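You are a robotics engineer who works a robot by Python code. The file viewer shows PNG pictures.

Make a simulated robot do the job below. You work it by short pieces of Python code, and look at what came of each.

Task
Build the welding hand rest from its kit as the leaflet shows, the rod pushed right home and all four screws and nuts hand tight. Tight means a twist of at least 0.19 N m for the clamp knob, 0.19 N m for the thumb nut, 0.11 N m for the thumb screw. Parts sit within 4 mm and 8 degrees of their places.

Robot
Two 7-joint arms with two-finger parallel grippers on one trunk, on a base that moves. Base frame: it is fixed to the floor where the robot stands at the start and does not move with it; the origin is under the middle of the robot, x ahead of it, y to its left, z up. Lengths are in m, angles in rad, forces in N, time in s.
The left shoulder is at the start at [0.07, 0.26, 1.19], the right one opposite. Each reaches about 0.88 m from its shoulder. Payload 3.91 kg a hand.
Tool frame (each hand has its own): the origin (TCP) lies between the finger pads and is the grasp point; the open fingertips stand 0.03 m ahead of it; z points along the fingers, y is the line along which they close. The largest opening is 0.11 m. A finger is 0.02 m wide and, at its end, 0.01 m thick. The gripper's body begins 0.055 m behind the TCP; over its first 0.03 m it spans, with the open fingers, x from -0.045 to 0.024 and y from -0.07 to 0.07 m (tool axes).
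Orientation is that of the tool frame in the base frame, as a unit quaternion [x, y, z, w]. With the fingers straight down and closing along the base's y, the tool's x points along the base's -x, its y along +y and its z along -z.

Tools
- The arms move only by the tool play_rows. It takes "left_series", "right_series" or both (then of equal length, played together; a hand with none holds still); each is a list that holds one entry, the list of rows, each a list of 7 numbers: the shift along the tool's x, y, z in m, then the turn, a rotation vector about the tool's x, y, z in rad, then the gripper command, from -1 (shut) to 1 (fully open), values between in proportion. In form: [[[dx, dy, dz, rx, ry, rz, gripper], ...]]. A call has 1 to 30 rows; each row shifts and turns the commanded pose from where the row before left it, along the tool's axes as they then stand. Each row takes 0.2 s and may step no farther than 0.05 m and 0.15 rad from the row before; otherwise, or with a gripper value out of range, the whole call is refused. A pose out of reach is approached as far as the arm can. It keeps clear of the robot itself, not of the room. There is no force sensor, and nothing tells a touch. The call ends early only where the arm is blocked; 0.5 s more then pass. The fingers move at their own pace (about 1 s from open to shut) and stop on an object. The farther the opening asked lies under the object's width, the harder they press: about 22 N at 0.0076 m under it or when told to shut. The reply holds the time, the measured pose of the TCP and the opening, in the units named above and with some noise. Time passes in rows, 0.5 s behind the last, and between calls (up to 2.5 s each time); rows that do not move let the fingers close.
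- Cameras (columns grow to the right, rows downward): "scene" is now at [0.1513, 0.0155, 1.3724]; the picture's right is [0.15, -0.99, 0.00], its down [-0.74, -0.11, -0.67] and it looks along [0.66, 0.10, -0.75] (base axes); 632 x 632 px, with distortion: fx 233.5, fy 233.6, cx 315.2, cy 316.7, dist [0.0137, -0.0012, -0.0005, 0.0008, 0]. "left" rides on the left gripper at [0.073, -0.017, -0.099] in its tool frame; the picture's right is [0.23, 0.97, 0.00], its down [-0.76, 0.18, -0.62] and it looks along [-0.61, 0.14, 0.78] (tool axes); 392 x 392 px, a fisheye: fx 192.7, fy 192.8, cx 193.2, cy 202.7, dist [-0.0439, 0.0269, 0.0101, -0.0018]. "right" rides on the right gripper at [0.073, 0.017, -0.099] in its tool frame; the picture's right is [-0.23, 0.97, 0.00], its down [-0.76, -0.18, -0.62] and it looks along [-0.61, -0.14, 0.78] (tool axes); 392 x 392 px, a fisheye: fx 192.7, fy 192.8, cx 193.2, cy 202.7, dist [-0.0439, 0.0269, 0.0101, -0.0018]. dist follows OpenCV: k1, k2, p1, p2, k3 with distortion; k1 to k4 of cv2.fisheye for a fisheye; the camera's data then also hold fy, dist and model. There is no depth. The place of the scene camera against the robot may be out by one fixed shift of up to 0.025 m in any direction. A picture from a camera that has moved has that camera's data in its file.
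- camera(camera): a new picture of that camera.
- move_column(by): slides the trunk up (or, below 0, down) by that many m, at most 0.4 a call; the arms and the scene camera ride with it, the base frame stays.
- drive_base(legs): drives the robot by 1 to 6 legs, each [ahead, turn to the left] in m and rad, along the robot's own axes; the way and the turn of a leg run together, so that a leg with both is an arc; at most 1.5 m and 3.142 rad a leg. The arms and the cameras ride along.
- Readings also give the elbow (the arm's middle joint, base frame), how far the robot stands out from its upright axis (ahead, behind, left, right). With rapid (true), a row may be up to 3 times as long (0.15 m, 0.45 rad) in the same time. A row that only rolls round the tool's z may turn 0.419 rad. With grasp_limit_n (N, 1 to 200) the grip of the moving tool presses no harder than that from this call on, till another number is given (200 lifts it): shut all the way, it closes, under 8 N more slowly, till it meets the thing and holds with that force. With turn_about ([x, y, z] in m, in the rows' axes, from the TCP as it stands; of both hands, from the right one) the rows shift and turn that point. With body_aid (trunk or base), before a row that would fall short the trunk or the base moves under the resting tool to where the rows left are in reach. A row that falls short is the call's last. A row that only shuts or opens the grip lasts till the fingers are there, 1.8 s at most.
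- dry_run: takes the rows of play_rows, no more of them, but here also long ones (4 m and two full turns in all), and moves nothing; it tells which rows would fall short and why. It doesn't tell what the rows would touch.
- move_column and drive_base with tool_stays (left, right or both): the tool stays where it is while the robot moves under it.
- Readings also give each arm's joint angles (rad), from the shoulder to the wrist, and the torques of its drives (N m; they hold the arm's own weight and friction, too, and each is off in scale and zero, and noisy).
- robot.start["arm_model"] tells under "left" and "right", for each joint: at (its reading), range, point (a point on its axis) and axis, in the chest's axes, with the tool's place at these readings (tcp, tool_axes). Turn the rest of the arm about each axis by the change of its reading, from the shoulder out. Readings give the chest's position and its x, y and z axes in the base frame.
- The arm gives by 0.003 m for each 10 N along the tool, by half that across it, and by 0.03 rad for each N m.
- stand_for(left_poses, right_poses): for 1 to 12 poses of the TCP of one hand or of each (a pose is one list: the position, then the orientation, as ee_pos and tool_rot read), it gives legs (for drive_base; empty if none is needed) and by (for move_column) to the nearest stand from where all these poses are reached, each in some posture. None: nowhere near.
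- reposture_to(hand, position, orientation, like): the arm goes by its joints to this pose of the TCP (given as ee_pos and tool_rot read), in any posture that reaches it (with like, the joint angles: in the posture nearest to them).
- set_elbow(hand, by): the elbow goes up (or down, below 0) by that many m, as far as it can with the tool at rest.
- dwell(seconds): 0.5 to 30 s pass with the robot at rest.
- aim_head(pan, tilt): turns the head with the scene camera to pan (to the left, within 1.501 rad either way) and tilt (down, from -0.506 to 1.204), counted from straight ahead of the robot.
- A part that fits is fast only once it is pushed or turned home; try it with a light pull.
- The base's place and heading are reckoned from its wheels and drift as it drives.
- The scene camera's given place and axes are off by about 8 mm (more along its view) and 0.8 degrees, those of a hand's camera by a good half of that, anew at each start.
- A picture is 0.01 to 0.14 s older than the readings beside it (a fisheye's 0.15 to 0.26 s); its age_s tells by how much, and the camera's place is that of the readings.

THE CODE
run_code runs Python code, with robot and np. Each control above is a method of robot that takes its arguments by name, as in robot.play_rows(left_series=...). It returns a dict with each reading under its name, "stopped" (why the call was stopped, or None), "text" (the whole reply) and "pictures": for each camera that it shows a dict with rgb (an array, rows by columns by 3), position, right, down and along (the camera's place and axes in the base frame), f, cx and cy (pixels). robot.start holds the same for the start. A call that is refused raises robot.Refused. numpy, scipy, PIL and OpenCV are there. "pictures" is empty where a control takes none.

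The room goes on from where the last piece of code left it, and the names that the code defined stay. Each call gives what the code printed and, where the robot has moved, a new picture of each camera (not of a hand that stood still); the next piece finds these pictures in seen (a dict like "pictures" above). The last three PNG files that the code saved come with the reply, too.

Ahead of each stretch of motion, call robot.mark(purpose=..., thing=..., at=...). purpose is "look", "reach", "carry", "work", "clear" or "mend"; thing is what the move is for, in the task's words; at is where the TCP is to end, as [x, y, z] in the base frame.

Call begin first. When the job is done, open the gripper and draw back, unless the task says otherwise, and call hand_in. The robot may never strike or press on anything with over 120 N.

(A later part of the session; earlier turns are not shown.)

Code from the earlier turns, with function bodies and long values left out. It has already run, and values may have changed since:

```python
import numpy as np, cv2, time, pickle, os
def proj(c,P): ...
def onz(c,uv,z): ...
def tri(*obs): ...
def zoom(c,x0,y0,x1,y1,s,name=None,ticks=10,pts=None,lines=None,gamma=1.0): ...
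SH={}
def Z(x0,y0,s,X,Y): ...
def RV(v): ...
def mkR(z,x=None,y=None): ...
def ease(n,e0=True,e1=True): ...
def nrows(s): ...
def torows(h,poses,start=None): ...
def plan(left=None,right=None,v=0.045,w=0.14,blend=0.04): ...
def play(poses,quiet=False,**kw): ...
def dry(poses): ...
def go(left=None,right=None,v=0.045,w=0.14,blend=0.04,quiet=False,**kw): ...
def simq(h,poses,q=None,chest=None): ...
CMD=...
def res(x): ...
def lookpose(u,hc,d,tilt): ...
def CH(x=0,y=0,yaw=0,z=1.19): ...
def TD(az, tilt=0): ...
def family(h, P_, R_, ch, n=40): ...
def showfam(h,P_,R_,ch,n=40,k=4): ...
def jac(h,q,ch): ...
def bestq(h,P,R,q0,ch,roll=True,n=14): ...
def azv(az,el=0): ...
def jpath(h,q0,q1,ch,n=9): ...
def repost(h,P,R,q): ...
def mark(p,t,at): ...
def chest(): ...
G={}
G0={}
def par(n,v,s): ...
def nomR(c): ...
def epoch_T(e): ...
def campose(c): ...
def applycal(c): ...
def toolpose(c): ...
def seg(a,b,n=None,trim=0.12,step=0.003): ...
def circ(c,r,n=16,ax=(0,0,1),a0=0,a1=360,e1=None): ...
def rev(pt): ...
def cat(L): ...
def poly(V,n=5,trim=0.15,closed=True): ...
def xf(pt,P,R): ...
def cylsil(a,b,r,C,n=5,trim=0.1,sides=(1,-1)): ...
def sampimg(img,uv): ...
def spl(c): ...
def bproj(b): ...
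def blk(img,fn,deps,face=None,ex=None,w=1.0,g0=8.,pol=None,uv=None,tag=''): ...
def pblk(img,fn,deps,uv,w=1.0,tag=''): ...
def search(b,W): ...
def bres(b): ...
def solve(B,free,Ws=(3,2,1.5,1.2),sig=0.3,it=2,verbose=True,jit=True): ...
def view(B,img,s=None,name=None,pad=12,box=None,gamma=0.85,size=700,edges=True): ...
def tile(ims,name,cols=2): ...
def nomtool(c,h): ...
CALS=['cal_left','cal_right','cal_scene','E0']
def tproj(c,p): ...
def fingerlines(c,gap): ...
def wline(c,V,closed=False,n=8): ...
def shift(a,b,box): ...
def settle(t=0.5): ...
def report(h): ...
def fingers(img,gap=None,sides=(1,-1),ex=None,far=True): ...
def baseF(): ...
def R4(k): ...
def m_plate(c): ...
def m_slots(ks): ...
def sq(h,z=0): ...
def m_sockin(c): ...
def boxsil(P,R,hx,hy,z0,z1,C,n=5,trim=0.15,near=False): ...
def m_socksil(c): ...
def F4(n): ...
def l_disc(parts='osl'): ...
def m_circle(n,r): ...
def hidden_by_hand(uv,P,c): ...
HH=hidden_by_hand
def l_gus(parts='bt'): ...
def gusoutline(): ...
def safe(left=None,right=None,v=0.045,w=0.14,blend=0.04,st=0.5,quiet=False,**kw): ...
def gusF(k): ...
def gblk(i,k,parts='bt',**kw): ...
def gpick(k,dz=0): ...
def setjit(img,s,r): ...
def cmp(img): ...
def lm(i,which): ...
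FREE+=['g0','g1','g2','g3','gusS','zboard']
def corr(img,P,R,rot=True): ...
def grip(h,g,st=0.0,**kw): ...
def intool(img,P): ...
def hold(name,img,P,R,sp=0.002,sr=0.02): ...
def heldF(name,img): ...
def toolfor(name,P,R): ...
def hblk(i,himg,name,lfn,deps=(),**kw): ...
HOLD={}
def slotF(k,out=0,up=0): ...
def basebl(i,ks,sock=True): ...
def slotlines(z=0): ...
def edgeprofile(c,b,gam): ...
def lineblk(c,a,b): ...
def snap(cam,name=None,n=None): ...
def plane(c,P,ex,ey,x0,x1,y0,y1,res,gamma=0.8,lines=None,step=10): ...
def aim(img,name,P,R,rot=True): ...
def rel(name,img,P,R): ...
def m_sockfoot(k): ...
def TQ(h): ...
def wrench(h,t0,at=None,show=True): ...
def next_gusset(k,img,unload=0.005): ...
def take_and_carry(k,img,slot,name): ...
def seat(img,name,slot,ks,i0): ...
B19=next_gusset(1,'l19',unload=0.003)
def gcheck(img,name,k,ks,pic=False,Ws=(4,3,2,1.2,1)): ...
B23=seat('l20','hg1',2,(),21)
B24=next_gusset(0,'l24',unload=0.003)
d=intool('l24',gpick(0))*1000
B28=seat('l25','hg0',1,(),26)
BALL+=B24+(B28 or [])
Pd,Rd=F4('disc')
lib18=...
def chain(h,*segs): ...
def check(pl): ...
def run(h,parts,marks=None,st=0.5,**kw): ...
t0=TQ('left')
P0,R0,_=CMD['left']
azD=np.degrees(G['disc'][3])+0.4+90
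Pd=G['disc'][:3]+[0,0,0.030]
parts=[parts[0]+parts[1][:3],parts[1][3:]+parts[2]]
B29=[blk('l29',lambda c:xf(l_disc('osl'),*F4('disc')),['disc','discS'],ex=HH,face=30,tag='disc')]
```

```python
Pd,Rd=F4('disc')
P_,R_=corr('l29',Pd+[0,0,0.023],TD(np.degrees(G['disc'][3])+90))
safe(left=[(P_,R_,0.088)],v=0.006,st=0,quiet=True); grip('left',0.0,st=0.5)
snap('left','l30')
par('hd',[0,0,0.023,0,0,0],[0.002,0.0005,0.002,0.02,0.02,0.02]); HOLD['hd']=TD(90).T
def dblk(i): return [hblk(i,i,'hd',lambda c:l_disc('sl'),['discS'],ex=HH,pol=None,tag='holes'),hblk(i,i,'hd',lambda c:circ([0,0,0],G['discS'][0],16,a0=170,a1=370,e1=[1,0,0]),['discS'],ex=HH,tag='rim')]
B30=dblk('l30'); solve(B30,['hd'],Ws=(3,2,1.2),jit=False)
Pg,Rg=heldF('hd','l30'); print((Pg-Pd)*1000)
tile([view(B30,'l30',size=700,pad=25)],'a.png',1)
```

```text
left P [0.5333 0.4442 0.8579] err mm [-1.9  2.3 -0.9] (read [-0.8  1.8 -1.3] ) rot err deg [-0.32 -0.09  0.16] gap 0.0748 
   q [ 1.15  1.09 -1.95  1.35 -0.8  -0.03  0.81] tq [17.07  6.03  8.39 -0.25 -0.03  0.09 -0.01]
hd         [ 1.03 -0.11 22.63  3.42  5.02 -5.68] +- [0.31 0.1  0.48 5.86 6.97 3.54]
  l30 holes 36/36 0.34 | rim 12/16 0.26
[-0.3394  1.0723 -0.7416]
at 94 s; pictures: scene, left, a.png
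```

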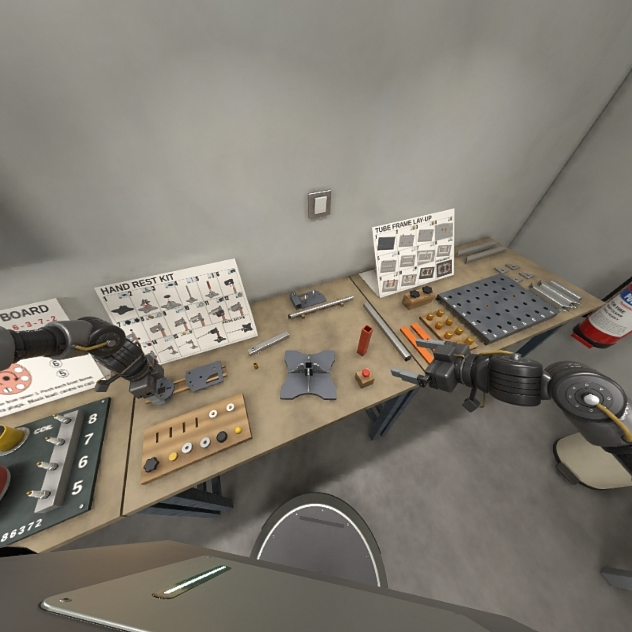

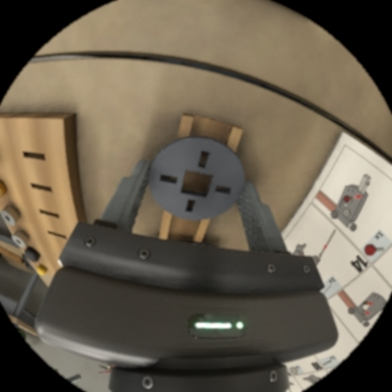

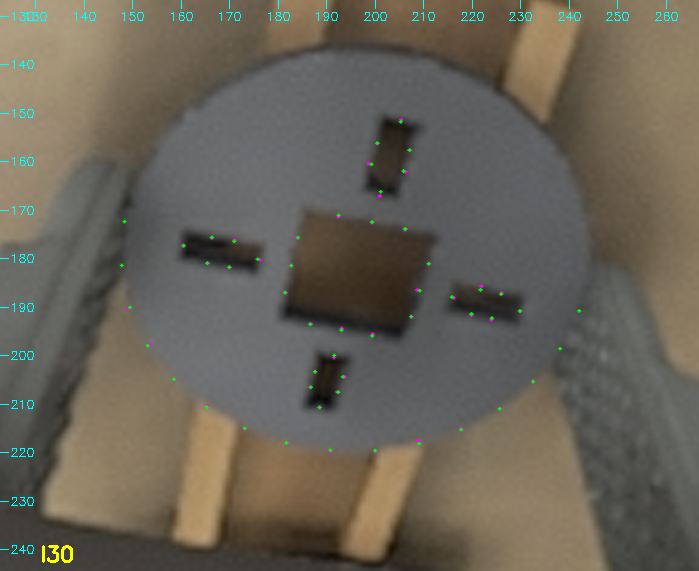

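```python
def collarF(up=0):
    P_,R_=baseF(); return P_+[0,0,0.054+up],R_
P0,R0,_=CMD['left']; Pt,Rt=toolfor('hd',*collarF(0.0135)); Pt=Pt-np.array([0.0012,0.001,-0.0012])
parts=chain('left',([(P0+[0,0,0.012],None)],dict(v=0.009)),([(P0+[0,0,0.10],None,None,0.05),(Pt+[0,0.03,0.05],Rt,None,0.03),(Pt+[0,0,0.016],Rt)],{}),([(Pt,Rt)],dict(v=0.009)))
run('left',parts,{0:('carry','collar',toolfor('hd',*collarF())[0])})
def dcheck(img,pic=True):
    snap('left',img,24); Bh=dblk(img)
    def ex(uv,P,c):
        Pg,Rg=heldF('hd',img); D=P-c['_C']; t=((Pg-c['_C'])@Rg[:,2])/(D@Rg[:,2]); return HH(uv,P,c)|(np.linalg.norm(c['_C']+D*t[:,None]-Pg,axis=1)<0.041)
    B=[blk(img,m_plate,['base','baseS'],ex=ex,tag='plate')]
    solve(B,[],Ws=(4,3,2,1.2)); solve(Bh,['hd'],Ws=(2,1.2),jit=False); cmp(img); rel('hd',img,*collarF())
    tabs=[blk(img,(lambda k:lambda c:xf(l_gus('t'),*slotF(k,0.0003)))(k),['base']) for k in range(4)]
    if pic: tile([view(B+Bh,img,size=700),view(tabs,img,size=700,pad=15)],'a.png')
    return B
B31=dcheck('l31')
```

```text
left P [ 0.5504 -0.0366  0.9242] err mm [-2.   0.   2.8] (read [-0.4 -0.6  1.3] ) rot err deg [ 0.06 -0.21 -0.01] gap 0.0748 
   q [ 1.33  0.13 -1.86  1.23 -1.18 -0.13  1.24] tq [28.14  0.43 10.24  0.85 -0.1   0.07 -0.02]
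  l31 plate 36/56 0.38
hd         [ 1.43  0.06 22.47  9.29 11.27  1.13] +- [0.33 0.11 0.52 5.66 7.37 3.91]
  l31 holes 34/36 0.50 | rim 12/16 0.31
l31 vs cmd: seen [-1.3  0.7  1.4] [ 0.08 -0.24 -0.13] | cam [-1.6 -0.6  1.9] [ 0.07 -0.23 -0.04] | read [-0.4 -0.6  1.3] [ 0.04 -0.23 -0.09] | fk [-2.4 -1.2  1.5] [ 0.11 -0.25 -0.03]
hd in place frame mm [-2.18 -0.12 16.29] deg [ 0.47  0.1  -0.52]
at 98 s; pictures: scene, left, a.png
```

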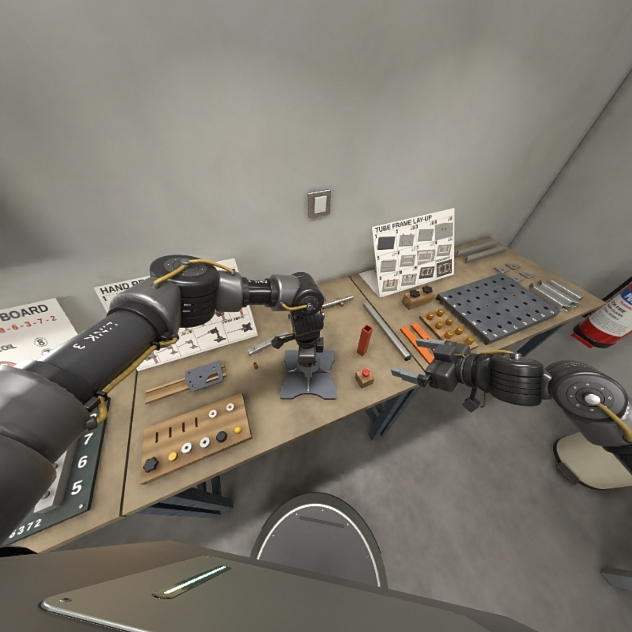

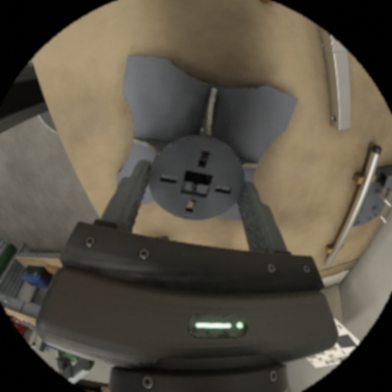

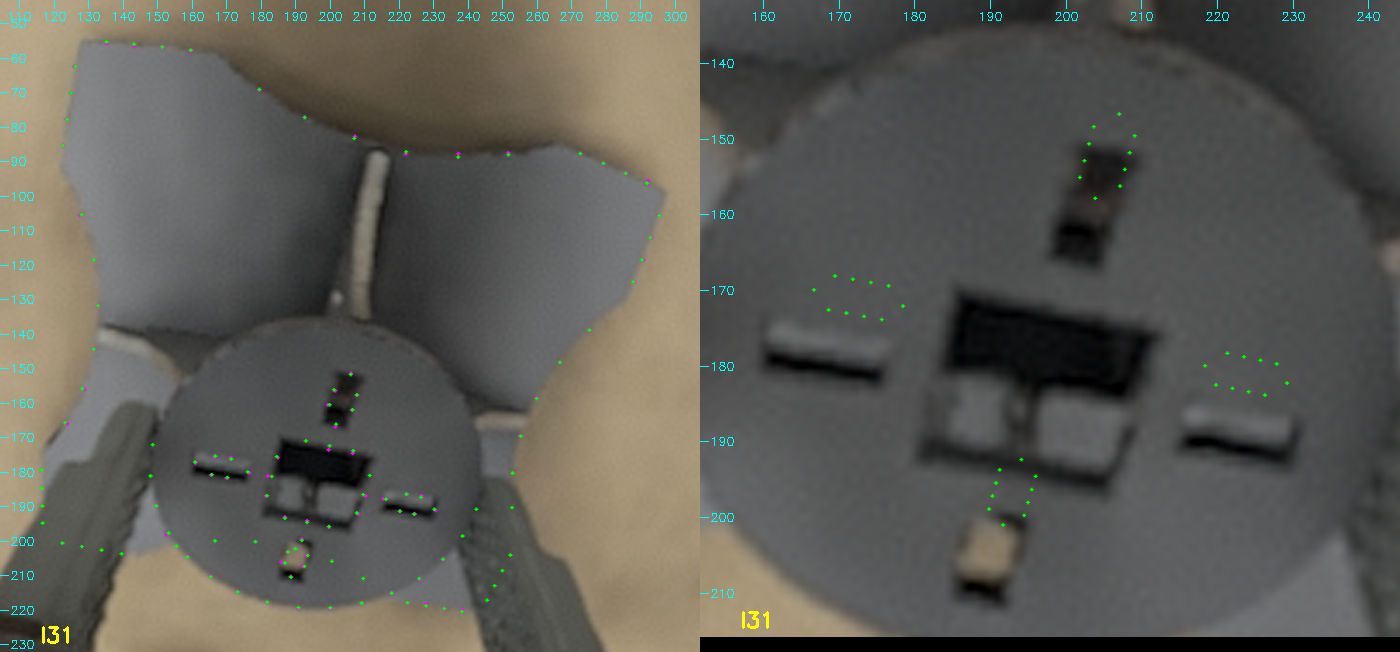

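```python
solve(B30,['hd'],Ws=(1.2,),jit=False,verbose=False); rel('hd','l31',*collarF())
P_,R_=aim('l31','hd',*collarF(0.0105))
safe(left=[(P_,R_)],v=0.004)
def dcheck(img,pic=True):
    snap('left',img,24)
    def ex(uv,P,c):
        Pg,Rg=heldF('hd',img); D=P-c['_C']; t=((Pg-c['_C'])@Rg[:,2])/(D@Rg[:,2]); return HH(uv,P,c)|(np.linalg.norm(c['_C']+D*t[:,None]-Pg,axis=1)<0.041)
    B=[blk(img,m_plate,['base','baseS'],ex=ex,tag='plate')]
    solve(B,[],Ws=(4,3,2,1.2)); cmp(img); rel('hd',img,*collarF()); print('slip px',shift(SH['l31'],SH[img],(175,140,225,150)))
    tabs=[blk(img,(lambda k:lambda c:xf(l_gus('t'),*slotF(k,0.0003)))(k),['base']) for k in range(4)]
    if pic: tile([view(tabs,img,size=700,pad=15,gamma=0.6)],'a.png',1)
    return B
B32=dcheck('l32',False)
```

```text
hd in place frame mm [-2.35 -0.48 16.15] deg [ 0.17 -0.25 -0.06]
left P [ 0.5532 -0.0371  0.9166] err mm [-1.7 -0.8  0.9] (read [-0.   0.2  1.4] ) rot err deg [ 0.15 -0.09 -0.16] gap 0.0748 
   q [ 1.32  0.12 -1.87  1.18 -1.17 -0.11  1.21] tq [28.73  0.39 10.05  0.69 -0.05  0.06 -0.01]
  l32 plate 36/56 0.42
l32 vs cmd: seen [-1.1 -0.1  1.3] [ 0.26 -0.06 -0.13] | cam [-1.  -0.7  1.2] [ 0.26 -0.06 -0.09] | read [-0.   0.2  1.4] [ 0.37 -0.01 -0.07] | fk [-1.2 -1.5  1.4] [ 0.27 -0.08 -0.05]
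hd in place frame mm [ 0.2  -0.67 10.35] deg [0.16 0.2  0.01]
slip px [ 0.0119 -0.3153]
at 99 s; pictures: scene, left
```

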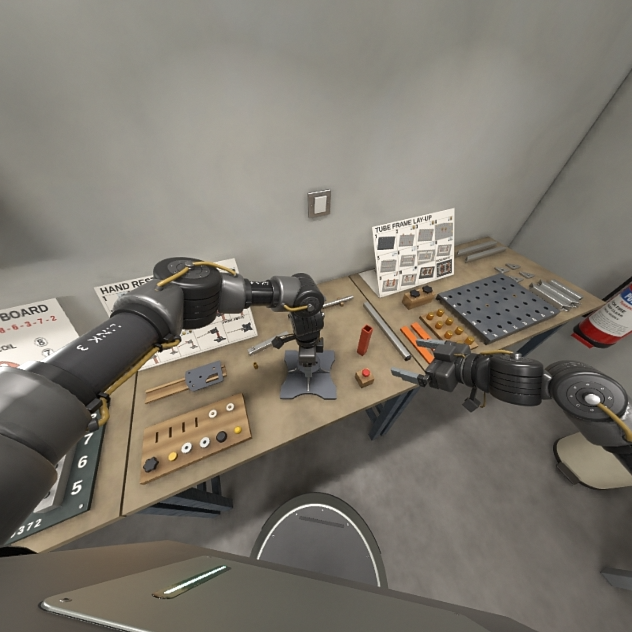

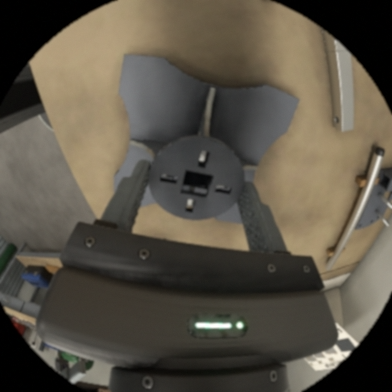

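```python
t0=TQ('left')
Pa,Ra=aim('l32','hd',*collarF(0.009),rot=False); Pb,Rb=aim('l32','hd',*collarF(-0.001),rot=False)
mark('work','collar',Pb)
safe(left=[(Pa,Ra,None,0),(Pb,Rb)],v=0.0025); wrench('left',t0,collarF()[0])
B33=dcheck('l33',True)
```

```text
left P [ 0.5536 -0.0345  0.9099] err mm [-1.2  1.1  5.5] (read [-0.7 -0.8  5.4] ) rot err deg [ 0.32 -0.06 -0.13] gap 0.0748 
   q [ 1.32  0.12 -1.9   1.17 -1.14 -0.09  1.2 ] tq [22.62  0.58  7.05 -0.56  0.59 -0.34 -0.03]
   push N [  2.6  -1.5 -16.3] Nm [-0.01  0.04 -0.02] dtq [-6.11  0.19 -3.   -1.25  0.64 -0.4  -0.02]
  l33 plate 37/56 0.37
l33 vs cmd: seen [-0.1  1.   5.3] [ 0.33 -0.05 -0.13] | cam [-0.8  0.1  5.6] [ 0.34 -0.03 -0.08] | read [-0.7 -0.8  5.4] [ 0.37 -0.01  0.01] | fk [-0.6 -0.1  6. ] [ 0.33 -0.02 -0.13]
hd in place frame mm [0.82 1.16 3.02] deg [0.23 0.22 0.  ]
Traceback (most recent call last):
  File "code56", line 6, in <module>
    B33=dcheck('l33',True)
  File "code55", line 10, in dcheck
    solve(B,[],Ws=(4,3,2,1.2)); cmp(img); rel('hd',img,*collarF()); print('slip px',shift(SH['l31'],SH[img],(175,140,225,150)))
                                                                                    ~~~~~^^^^^^^^^^^^^^^^^^^^^^^^^^^^^^^^^^^^^
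  File "code26", line 22, in shift
    return cv2.findTransformECC(A,B,np.eye(2,3,dtype=np.float32),cv2.MOTION_TRANSLATION,(3,100,1e-6),None,1)[1][:,2]
           ~~~~~~~~~~~~~~~~~~~~^^^^^^^^^^^^^^^^^^^^^^^^^^^^^^^^^^^^^^^^^^^^^^^^^^^^^^^^^^^^^^^^^^^^^^^^^^^^^
cv2.error: OpenCV(4.12.0) /io/opencv/modules/video/src/ecc.cpp:574: error: (-7:Iterations do not converge) NaN encountered. in function 'findTransformECC'
at 102 s; pictures: scene, left
```

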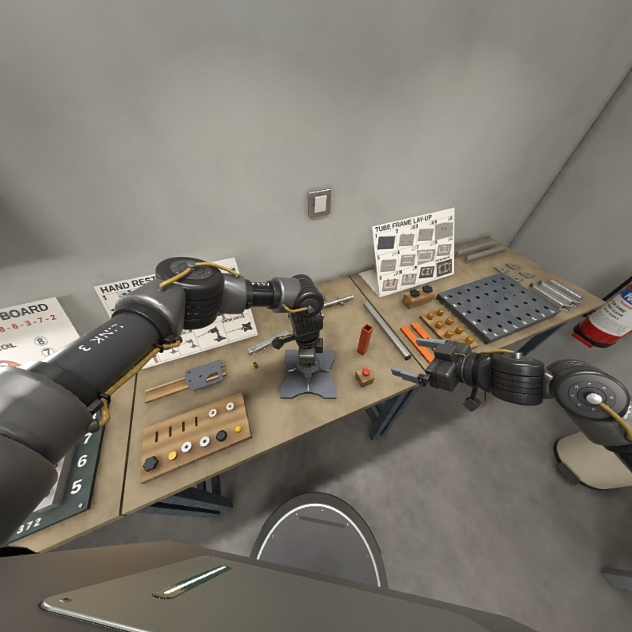

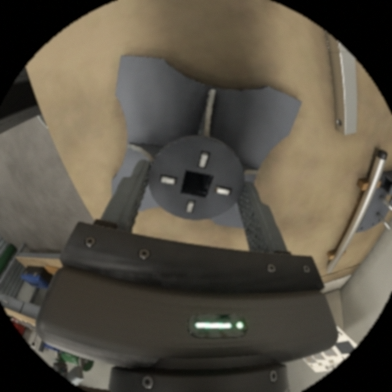

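```python
r33=snap('right','r33',16); s33=snap('scene','s33')
tabs=[blk('l33',(lambda k:lambda c:xf(l_gus('t'),*slotF(k,0.0003)))(k),['base']) for k in range(4)]
tile([view(tabs,'l33',size=750,pad=15,gamma=0.7),zoom(r33,220,65,290,125,11,gamma=0.7)],'a.png')
Bh=dblk('l33'); sv=G['hd'].copy(); solve(Bh[1:]+[hblk('l33','l33','hd',lambda c:l_disc('s'),['discS'])],['hd'],Ws=(2,1.2),jit=False); G['hd']=sv
```

```text
hd         [ 0.33  0.23 23.21 13.38 21.82 -0.32] +- [ 0.4   0.13  0.59  7.8   8.23 14.08]
  l33 rim 12/16 0.30 |  12/12 0.28
at 102 s; pictures: a.png
```

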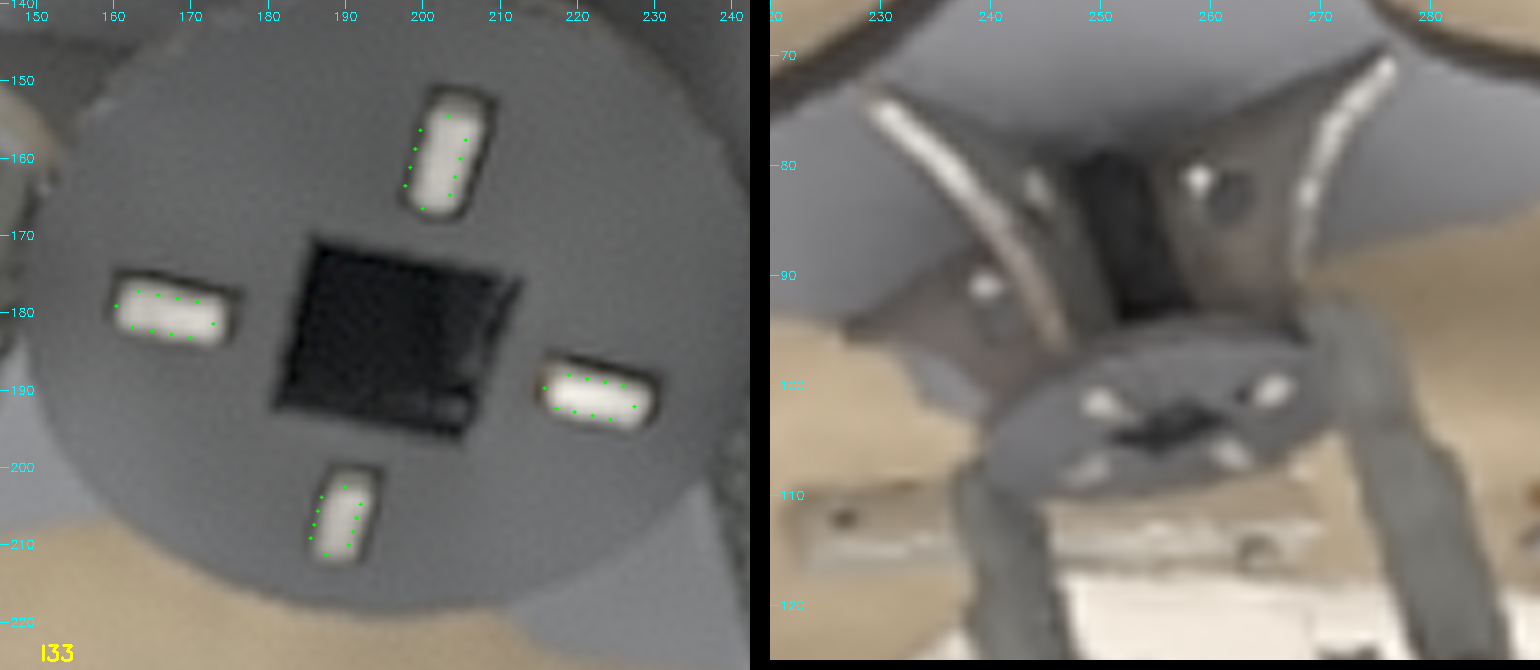

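```python
ims=[]
for i,k,sg in(('l18',0,-1),('l23',3,-1),('l28',2,-1)):
    P_,R_=slotF(k,0.0003); c=applycal(SH[i]); s_=np.sign((c['position']-P_)@R_[:,1])
    ims.append(plane(c,P_+R_[:,1]*0.002*s_,R_[:,0],[0,0,1],-5,60,-5,68,0.125,gamma=0.7,lines=[gusoutline()[:,[0,2]]*1000],step=5))
tile(ims,'a.png',3)
```

```text
at 102 s; pictures: a.png
```

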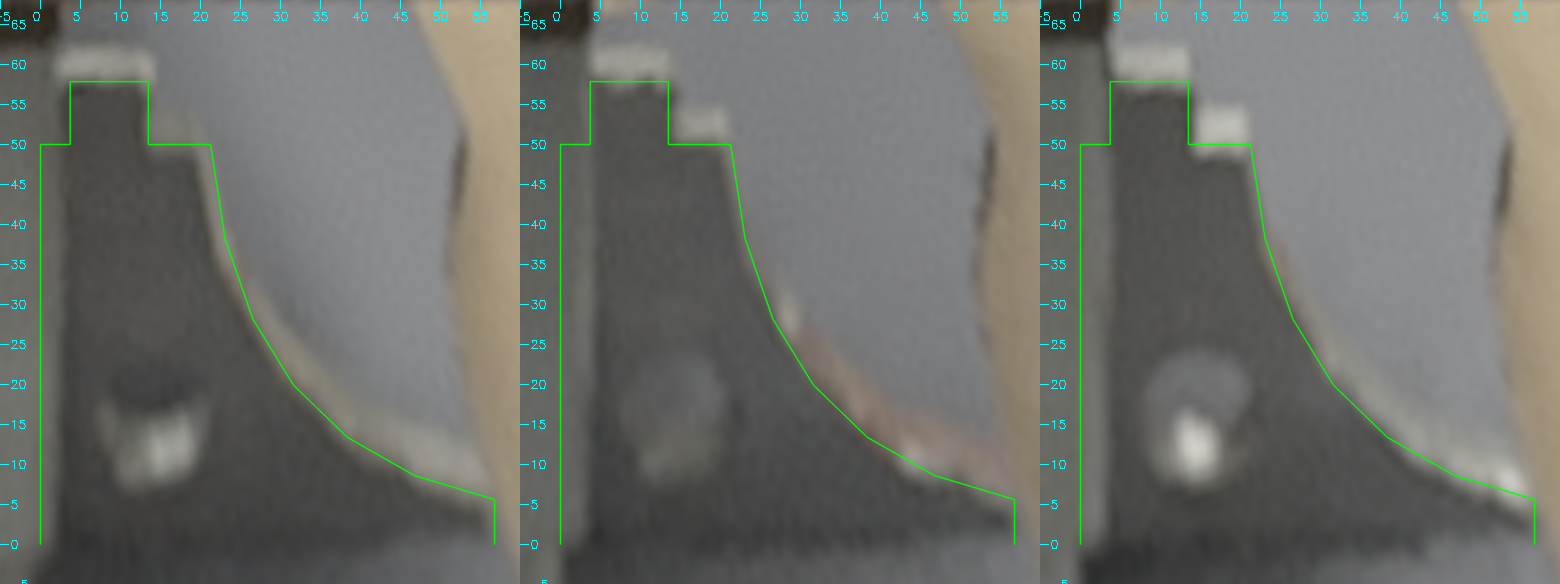

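```python
ims=[]
for i in('l29','l30','l31'):
    c=applycal(SH[i]); Pg,Rg=(F4('disc') if i=='l29' else heldF('hd',i))
    ims.append(plane(c,Pg-Rg[:,1]*0.0105,-Rg[:,0],Rg[:,2],-16,16,-14,6,0.06,gamma=0.55,step=2))
tile(ims,'a.png',3)
for i in('l29','l30','l31'):
    c=SH[i]; Pg,Rg=(F4('disc') if i=='l29' else heldF('hd',i)); zs=np.arange(3,-10,-1)*1e-3
    print(i,[int(sampimg(spl(c),proj(c,np.array([Pg+Rg@[x,-0.0105,z] for x in np.linspace(-0.007,0.007,9)]))).mean()) for z in zs])
```

```text
l29 [89, 85, 73, 57, 38, 22, 19, 25, 31, 33, 36, 37, 37]
l30 [83, 81, 71, 55, 36, 24, 22, 26, 29, 32, 34, 35, 35]
l31 [70, 67, 59, 46, 32, 22, 26, 39, 54, 64, 69, 69, 67]
at 102 s; pictures: a.png
```

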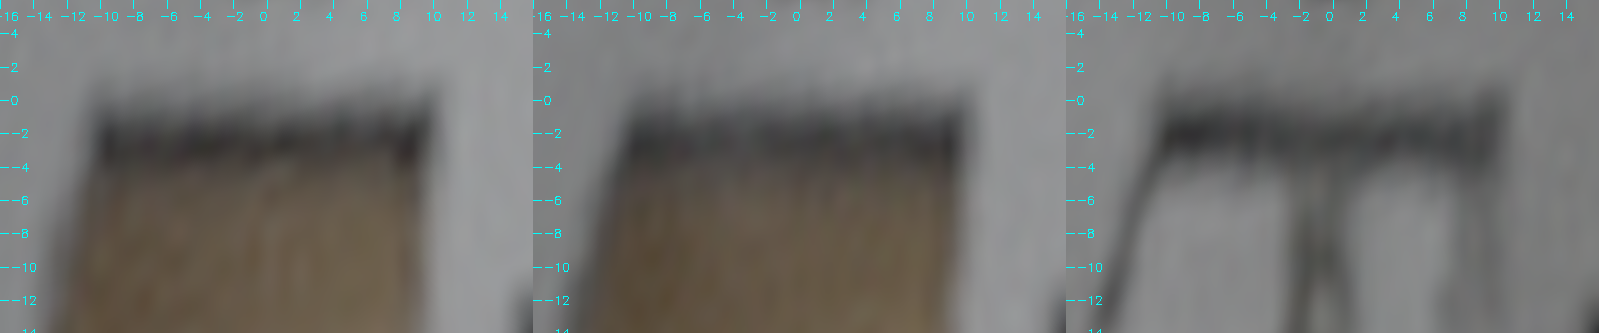

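```python
def dcheck(img,pic=True):
    snap('left',img,24)
    def ex(uv,P,c):
        Pg,Rg=heldF('hd',img); D=P-c['_C']; t=((Pg-c['_C'])@Rg[:,2])/(D@Rg[:,2]); return HH(uv,P,c)|(np.linalg.norm(c['_C']+D*t[:,None]-Pg,axis=1)<0.041)
    B=[blk(img,m_plate,['base','baseS'],ex=ex,tag='plate')]
    solve(B,[],Ws=(4,3,2,1.2)); cmp(img)
    solve(dblk(img)[1:]+[hblk(img,img,'hd',lambda c:l_disc('s'),['discS'])],['hd'],Ws=(2,1.2),jit=False); rel('hd',img,*collarF())
    tabs=[blk(img,(lambda k:lambda c:xf(l_gus('t'),*slotF(k,0.0003)))(k),['base']) for k in range(4)]
    if pic: tile([view(tabs,img,size=700,pad=15,gamma=0.6)],'a.png',1)
    return B
P0=CMD['left'][0]
safe(left=[(P0+[-0.0004,0.0003,-0.003],None)],v=0.0015); wrench('left',t0,collarF()[0])
B34=dcheck('l34',True)
```

```text
left P [ 0.5539 -0.0351  0.908 ] err mm [-0.5  0.2  6.6] (read [-0.2 -1.7  8. ] ) rot err deg [ 0.31 -0.21 -0.07] gap 0.0752 
   q [ 1.32  0.12 -1.9   1.17 -1.14 -0.09  1.2 ] tq [18.95  0.19  5.83  0.03  0.58 -0.1   0.  ]
   push N [  1.4  -1.8 -22.6] Nm [0.01 0.01 0.01] dtq [-9.78 -0.2  -4.22 -0.66  0.63 -0.16  0.01]
  l34 plate 37/56 0.35
l34 vs cmd: seen [-0.1  0.4  7.4] [ 0.35 -0.24 -0.13] | cam [-0.4 -1.   7.6] [ 0.35 -0.24 -0.08] | read [-0.2 -1.7  8. ] [ 0.44 -0.26  0.01] | fk [-0.4 -1.5  8.2] [ 0.29 -0.25 -0.18]
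hd         [ 0.66  0.21 22.07 10.88 12.77 -7.4 ] +- [ 0.39  0.12  0.58  7.3   7.98 13.57]
  l34 rim 13/16 0.32 |  12/12 0.21
hd in place frame mm [0.84 0.4  2.62] deg [0.65 0.47 0.04]
at 103 s; pictures: scene, a.png
```

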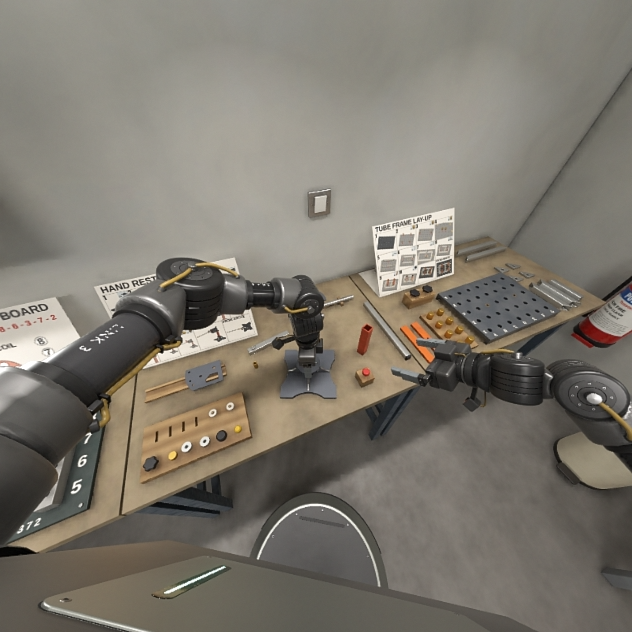

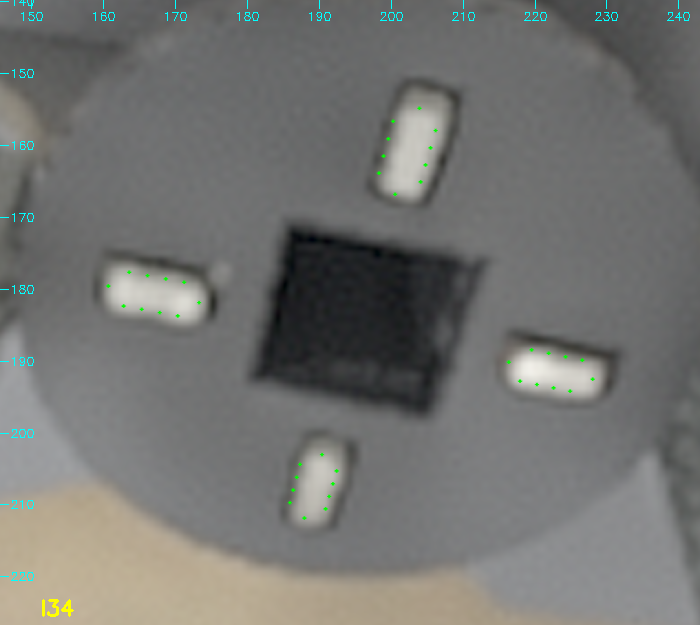

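```python
ims=[]
for i in('l34',):
    c=applycal(SH[i]); Pg,Rg=heldF('hd',i); r_,hs,r0,r1,hw=G['discS']*1000
    Ls=[(np.array([[r0,-hw,0],[r1,-hw,0],[r1,hw,0],[r0,hw,0],[r0,-hw,0]])@R4(k).T)[:,:2] for k in range(4)]+[np.array(sq(hs)+sq(hs)[:1])[:,:2]]
    ims.append(plane(c,Pg,Rg[:,0],Rg[:,1],-42,42,-42,42,0.11,gamma=0.6,lines=Ls,step=5)); print((c['position']-Pg)@Rg)
Pb,Rb=baseF(); so=G['sock'][0]
c=applycal(SH['r2']); L=[wline(c,np.array(sq(so,z))@Rb.T+Pb,True) for z in(0,0.05)]
ims.append(zoom(c,236,72,272,108,20,lines=L,gamma=0.7))
tile(ims,'a.png')
r34=snap('right','r34',20)
B=[blk('r34',m_plate,['base','baseS'],tag='plate',face=25)]; solve(B,[],Ws=(2,1.2))
Pg,Rg=heldF('hd','l34'); cc=lambda z:proj(r34,circ(Pb+[0,0,z],0.0377,60)[0])
tile([zoom(r34,232,85,280,118,16,gamma=0.7),zoom(r34,232,85,280,118,16,gamma=0.7,lines=[cc(0.0543),cc(0.05)])],'b.png')
```

```text
[-0.0211  0.0795  0.1236]
  r34 plate 28/56 0.16
at 103 s; pictures: a.png, b.png
```

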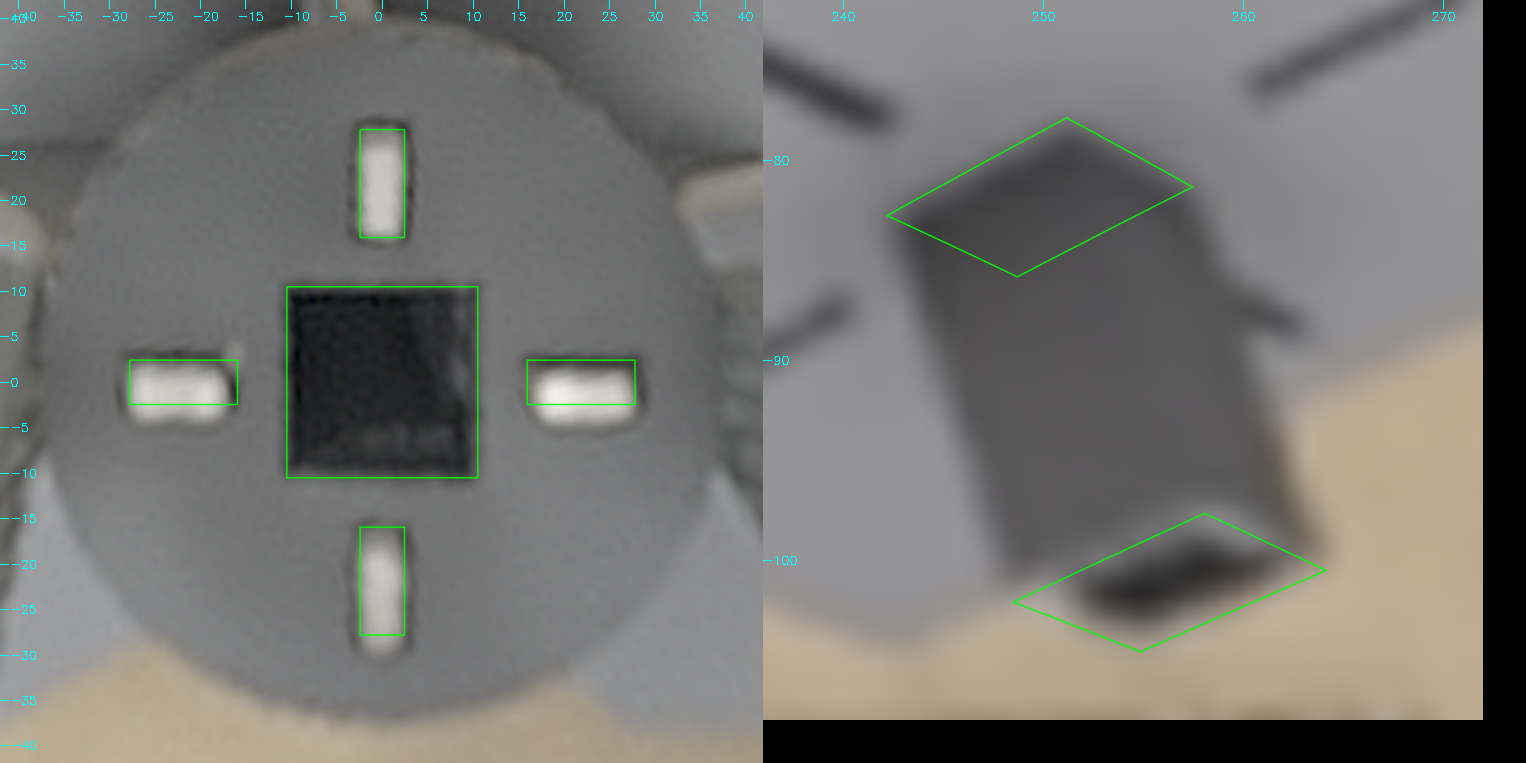

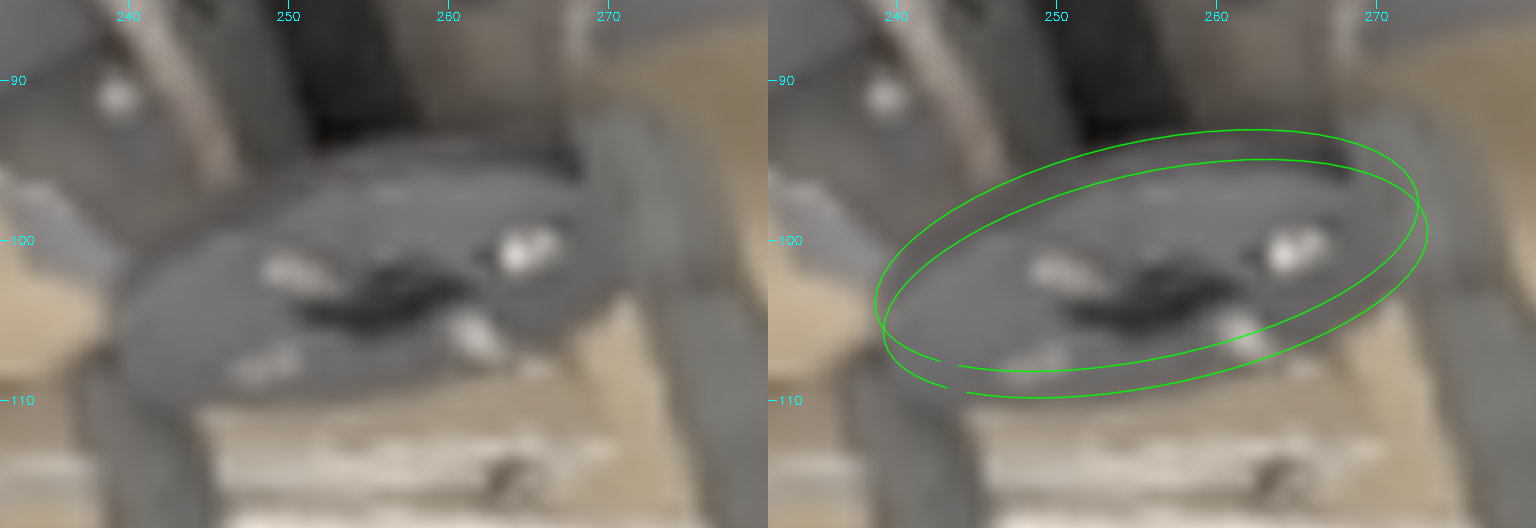

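```python
for n in SH:
    if 'nom' in SH[n]: applycal(SH[n])
tile([zoom(SH['r2'],45,45,175,160,5.5,gamma=0.8),zoom(SH['l9'],330,135,392,240,6,gamma=0.8),zoom(SH['l20'],0,190,90,300,6,gamma=0.8)],'a.png',3)
tile([zoom(SH['l25'],320,165,392,290,6.5,gamma=0.7),zoom(SH['l31'],330,135,392,260,6.5,gamma=0.7),zoom(SH['l4'],70,0,160,45,8,gamma=0.7)],'b.png',3)
```

```text
at 103 s; pictures: none, as the robot has not moved
```

View /workdir/runs/start0/a.png

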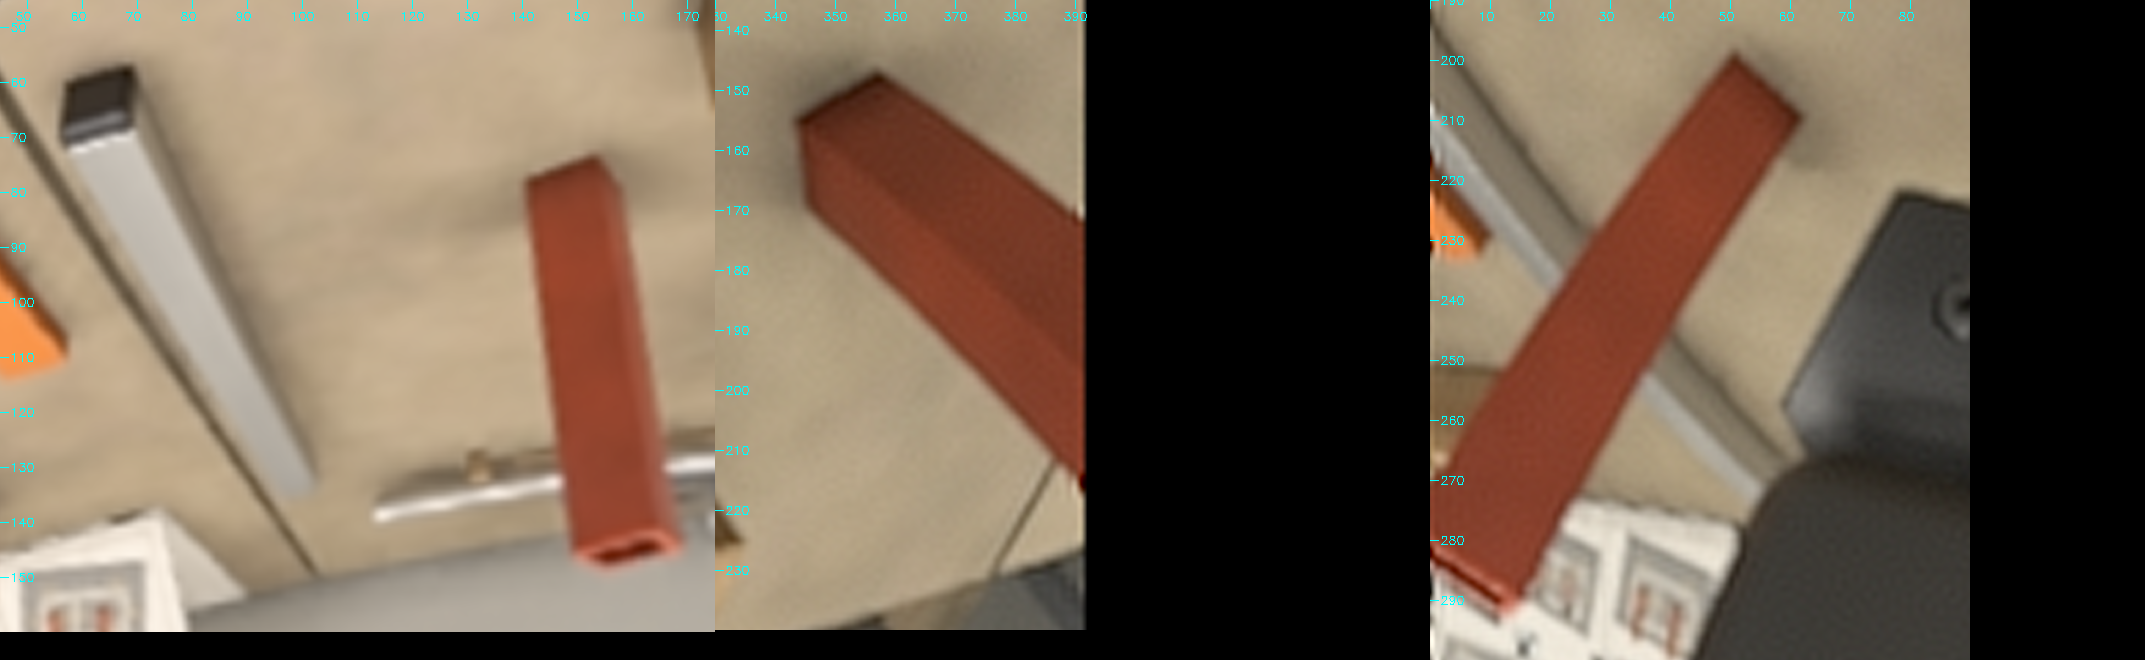

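View /workdir/runs/start0/b.png

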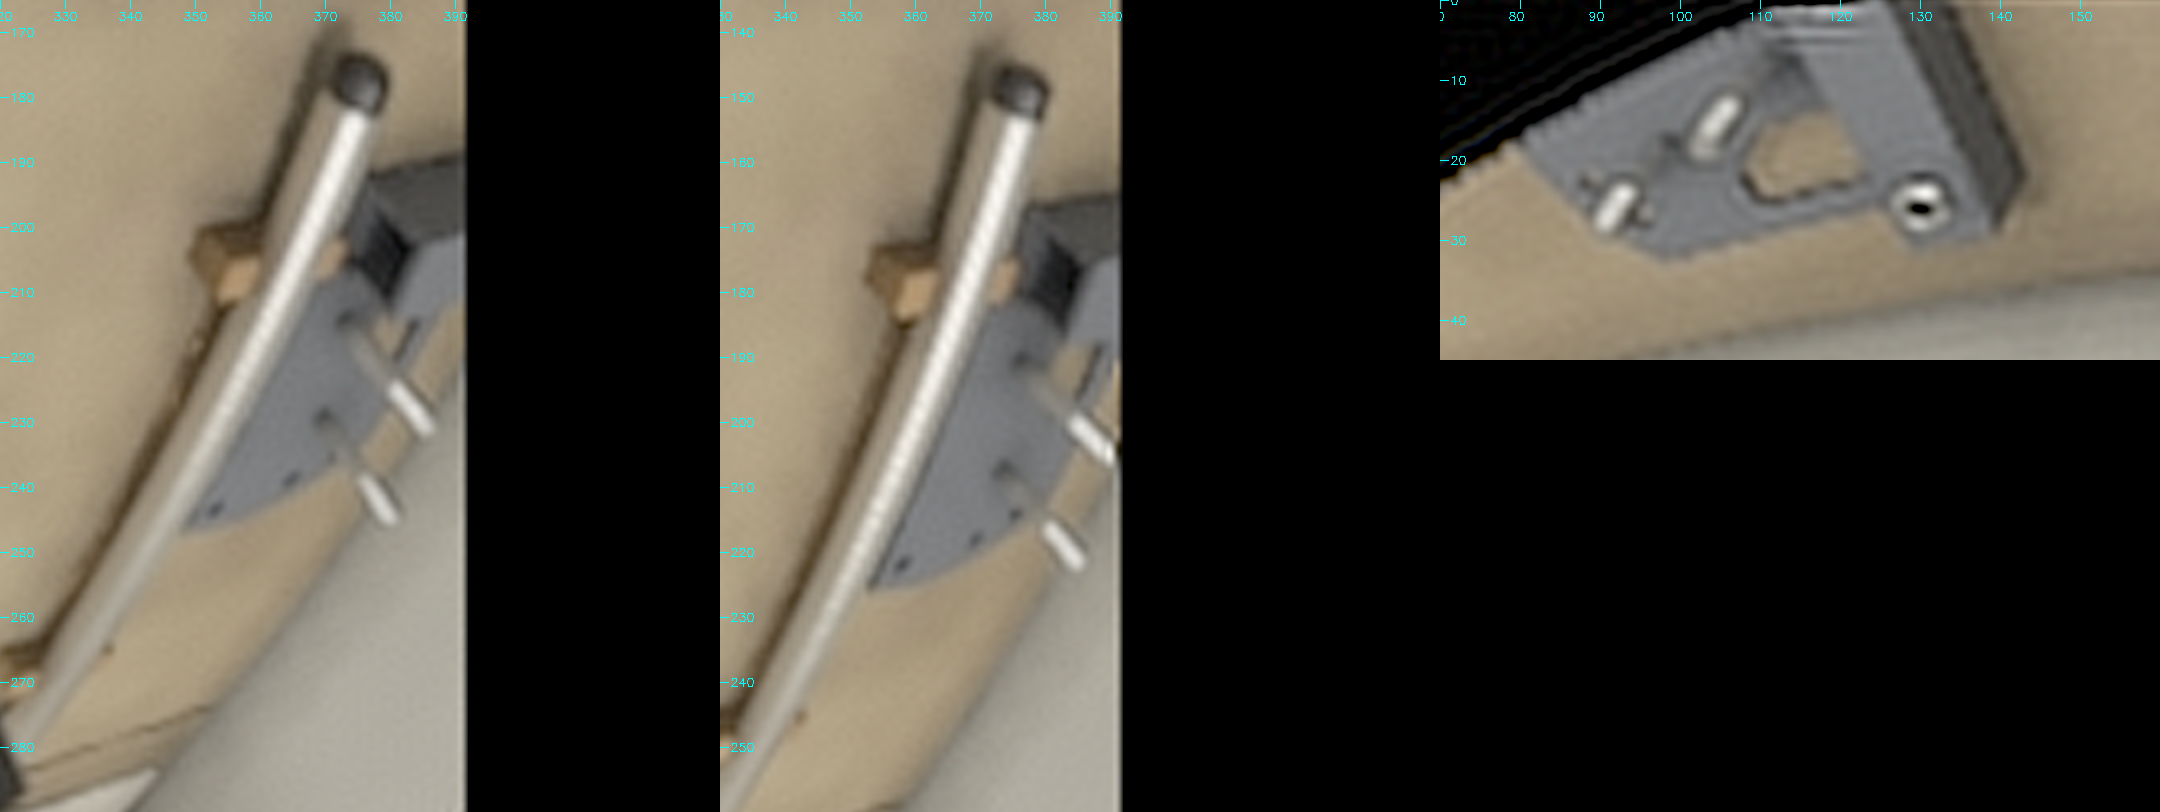

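```python
lib19=r'''
def boxedges(P,R,lo,hi,C,nl=8,ns=3,sil=False,ends=(0,1),long=True,trim=0.1):
    """visible edges of a box (long along its z); C must be fixed while fitting"""
    l=R.T@(C-P); lo=np.array(lo,float); hi=np.array(hi,float); b=[lo,hi]; L=[]
    vis=[[l[a]<lo[a],l[a]>hi[a]] for a in range(3)]
    return vis
def boxlist(vis,sil=False,ends=(0,1),long=True):
    E=[]
    for a in range(3):
        u,v=(a+1)%3,(a+2)%3
        for i in(0,1):
            for j in(0,1):
                n=int(vis[u][i])+int(vis[v][j])
                if n==0 or(sil and n==2): continue
                if a==2 and not long: continue
                if a!=2 and (i if u==2 else j) not in ends: continue
                E.append((a,u,v,i,j))
    return E
def boxblk(img,frame,dims,deps,nl=8,ns=3,sil=False,ends=(0,1),long=True,trim=0.08,**kw):
    c=applycal(SH[img]); P,R=frame(); lo,hi=dims(); E=boxlist(boxedges(P,R,lo,hi,c['position']),sil,ends,long)
    def fn(c):
        b=[np.array(x,float) for x in dims()]; L=[]
        for a,u,v,i,j in E:
            p=np.zeros(3); p[u]=b[i][u]; p[v]=b[j][v]; q=p.copy(); p[a]=b[0][a]; q[a]=b[1][a]
            L.append(seg(p,q,nl if a==2 else ns,trim if a==2 else 0.25))
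        return xf(cat(L),*frame())
    return blk(img,fn,deps,**kw)
'''
exec(lib19)
par('zb',0.822,0.003)
a=tri((SH['r2'],(63.3,70)),(SH['s1'],Z(230,270,7,1243,592)))[0]; b=onz(SH['s1'],Z(230,270,7,945,222),0.842); print(a,b,onz(SH['r2'],(99,134.5),0.842),np.linalg.norm(a-b))
par('post',[a[0],a[1],np.arctan2(*(b-a)[1::-1])],[0.01,0.01,0.05]); par('postS',[0.01,0.28],[0.001,0.02])
def postF():
    x,y,a=G['post']; return np.array([x,y,G['zb'][0]+G['postS'][0]]),mkR([np.cos(a),np.sin(a),0],x=[0,0,1])
postD=lambda:([-G['postS'][0]]*2+[0],[G['postS'][0]]*2+[G['postS'][1]])
t=tri((SH['r2'],(159,145)),(SH['s1'],Z(230,270,7,961,401)))[0]; print(t)
par('slv',[t[0],t[1],np.radians(30)],[0.01,0.01,0.5]); par('slvS',[0.0125,t[2]-0.822],[0.002,0.02])
cs=[onz(SH['l9'],p,0.822) for p in((357.3,146.7),(343.7,155),(345.3,169.5))]; print(cs,np.degrees(np.arctan2(*(cs[1]-cs[0])[1::-1])))
G['slv'][2]=G0['slv'][2]=np.arctan2(*(cs[1]-cs[0])[1::-1])%(np.pi/2)
def slvF():
    x,y,a=G['slv']; return np.array([x,y,G['zb'][0]]),RV([0,0,a])
slvD=lambda:([-G['slvS'][0]]*2+[0],[G['slvS'][0]]*2+[G['slvS'][1]])
for i in('l9','l20'): pass
Bs=[boxblk(i,slvF,slvD,['slv','slvS','zb'],sil=True,ex=HH,tag='slv') for i in('r2','s1','l9','l20','l8','r0')]
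Bp=[boxblk(i,postF,postD,['post','postS','zb'],ex=HH,tag='post',g0=6) for i in('r2','s1')]
solve(Bs+Bp,['slv','slvS','zb','post','postS'],Ws=(4,3,2,1.2),jit=False)
tile([view(Bp,'r2',size=550),view(Bs,'s1',size=550),zoom(SH['r2'],50,50,80,80,17,gamma=0.5),view(Bp,'s1',size=550),zoom(SH['s0'],475,332,505,362,17,gamma=0.5),zoom(SH['s1'],393,342,423,372,17,gamma=0.5)],'a.png',3)
```

```text
[ 0.5808 -0.3876  0.8381] [ 0.8526 -0.2993  0.842 ] [ 0.8439 -0.3039  0.842 ] 0.28579139437361006
[ 0.6234 -0.2349  0.9577]
[array([ 0.6421, -0.2329,  0.822 ]), array([ 0.6252, -0.2147,  0.822 ]), array([ 0.6074, -0.2299,  0.822 ])] 132.97049523128175
slv        [ 623.9  -234.43  741.18] +- [ 0.08  0.12 11.62]
slvS       [ 12.73 137.39] +- [0.05 0.32]
zb         [819.31] +- [0.19]
post       [ 578.08 -388.81  305.73] +- [0.3  0.16 1.36]
postS      [ 10.66 291.61] +- [0.1  0.87]
  r2 slv 28/28 0.28 | post 42/42 0.58
  s1 slv 28/28 0.36 | post 41/42 0.37
  l9 slv 14/28 0.13
  l20 slv 4/28 0.25
  l8 slv 22/28 0.25
  r0 slv 16/28 0.16
at 103 s; pictures: a.png
```

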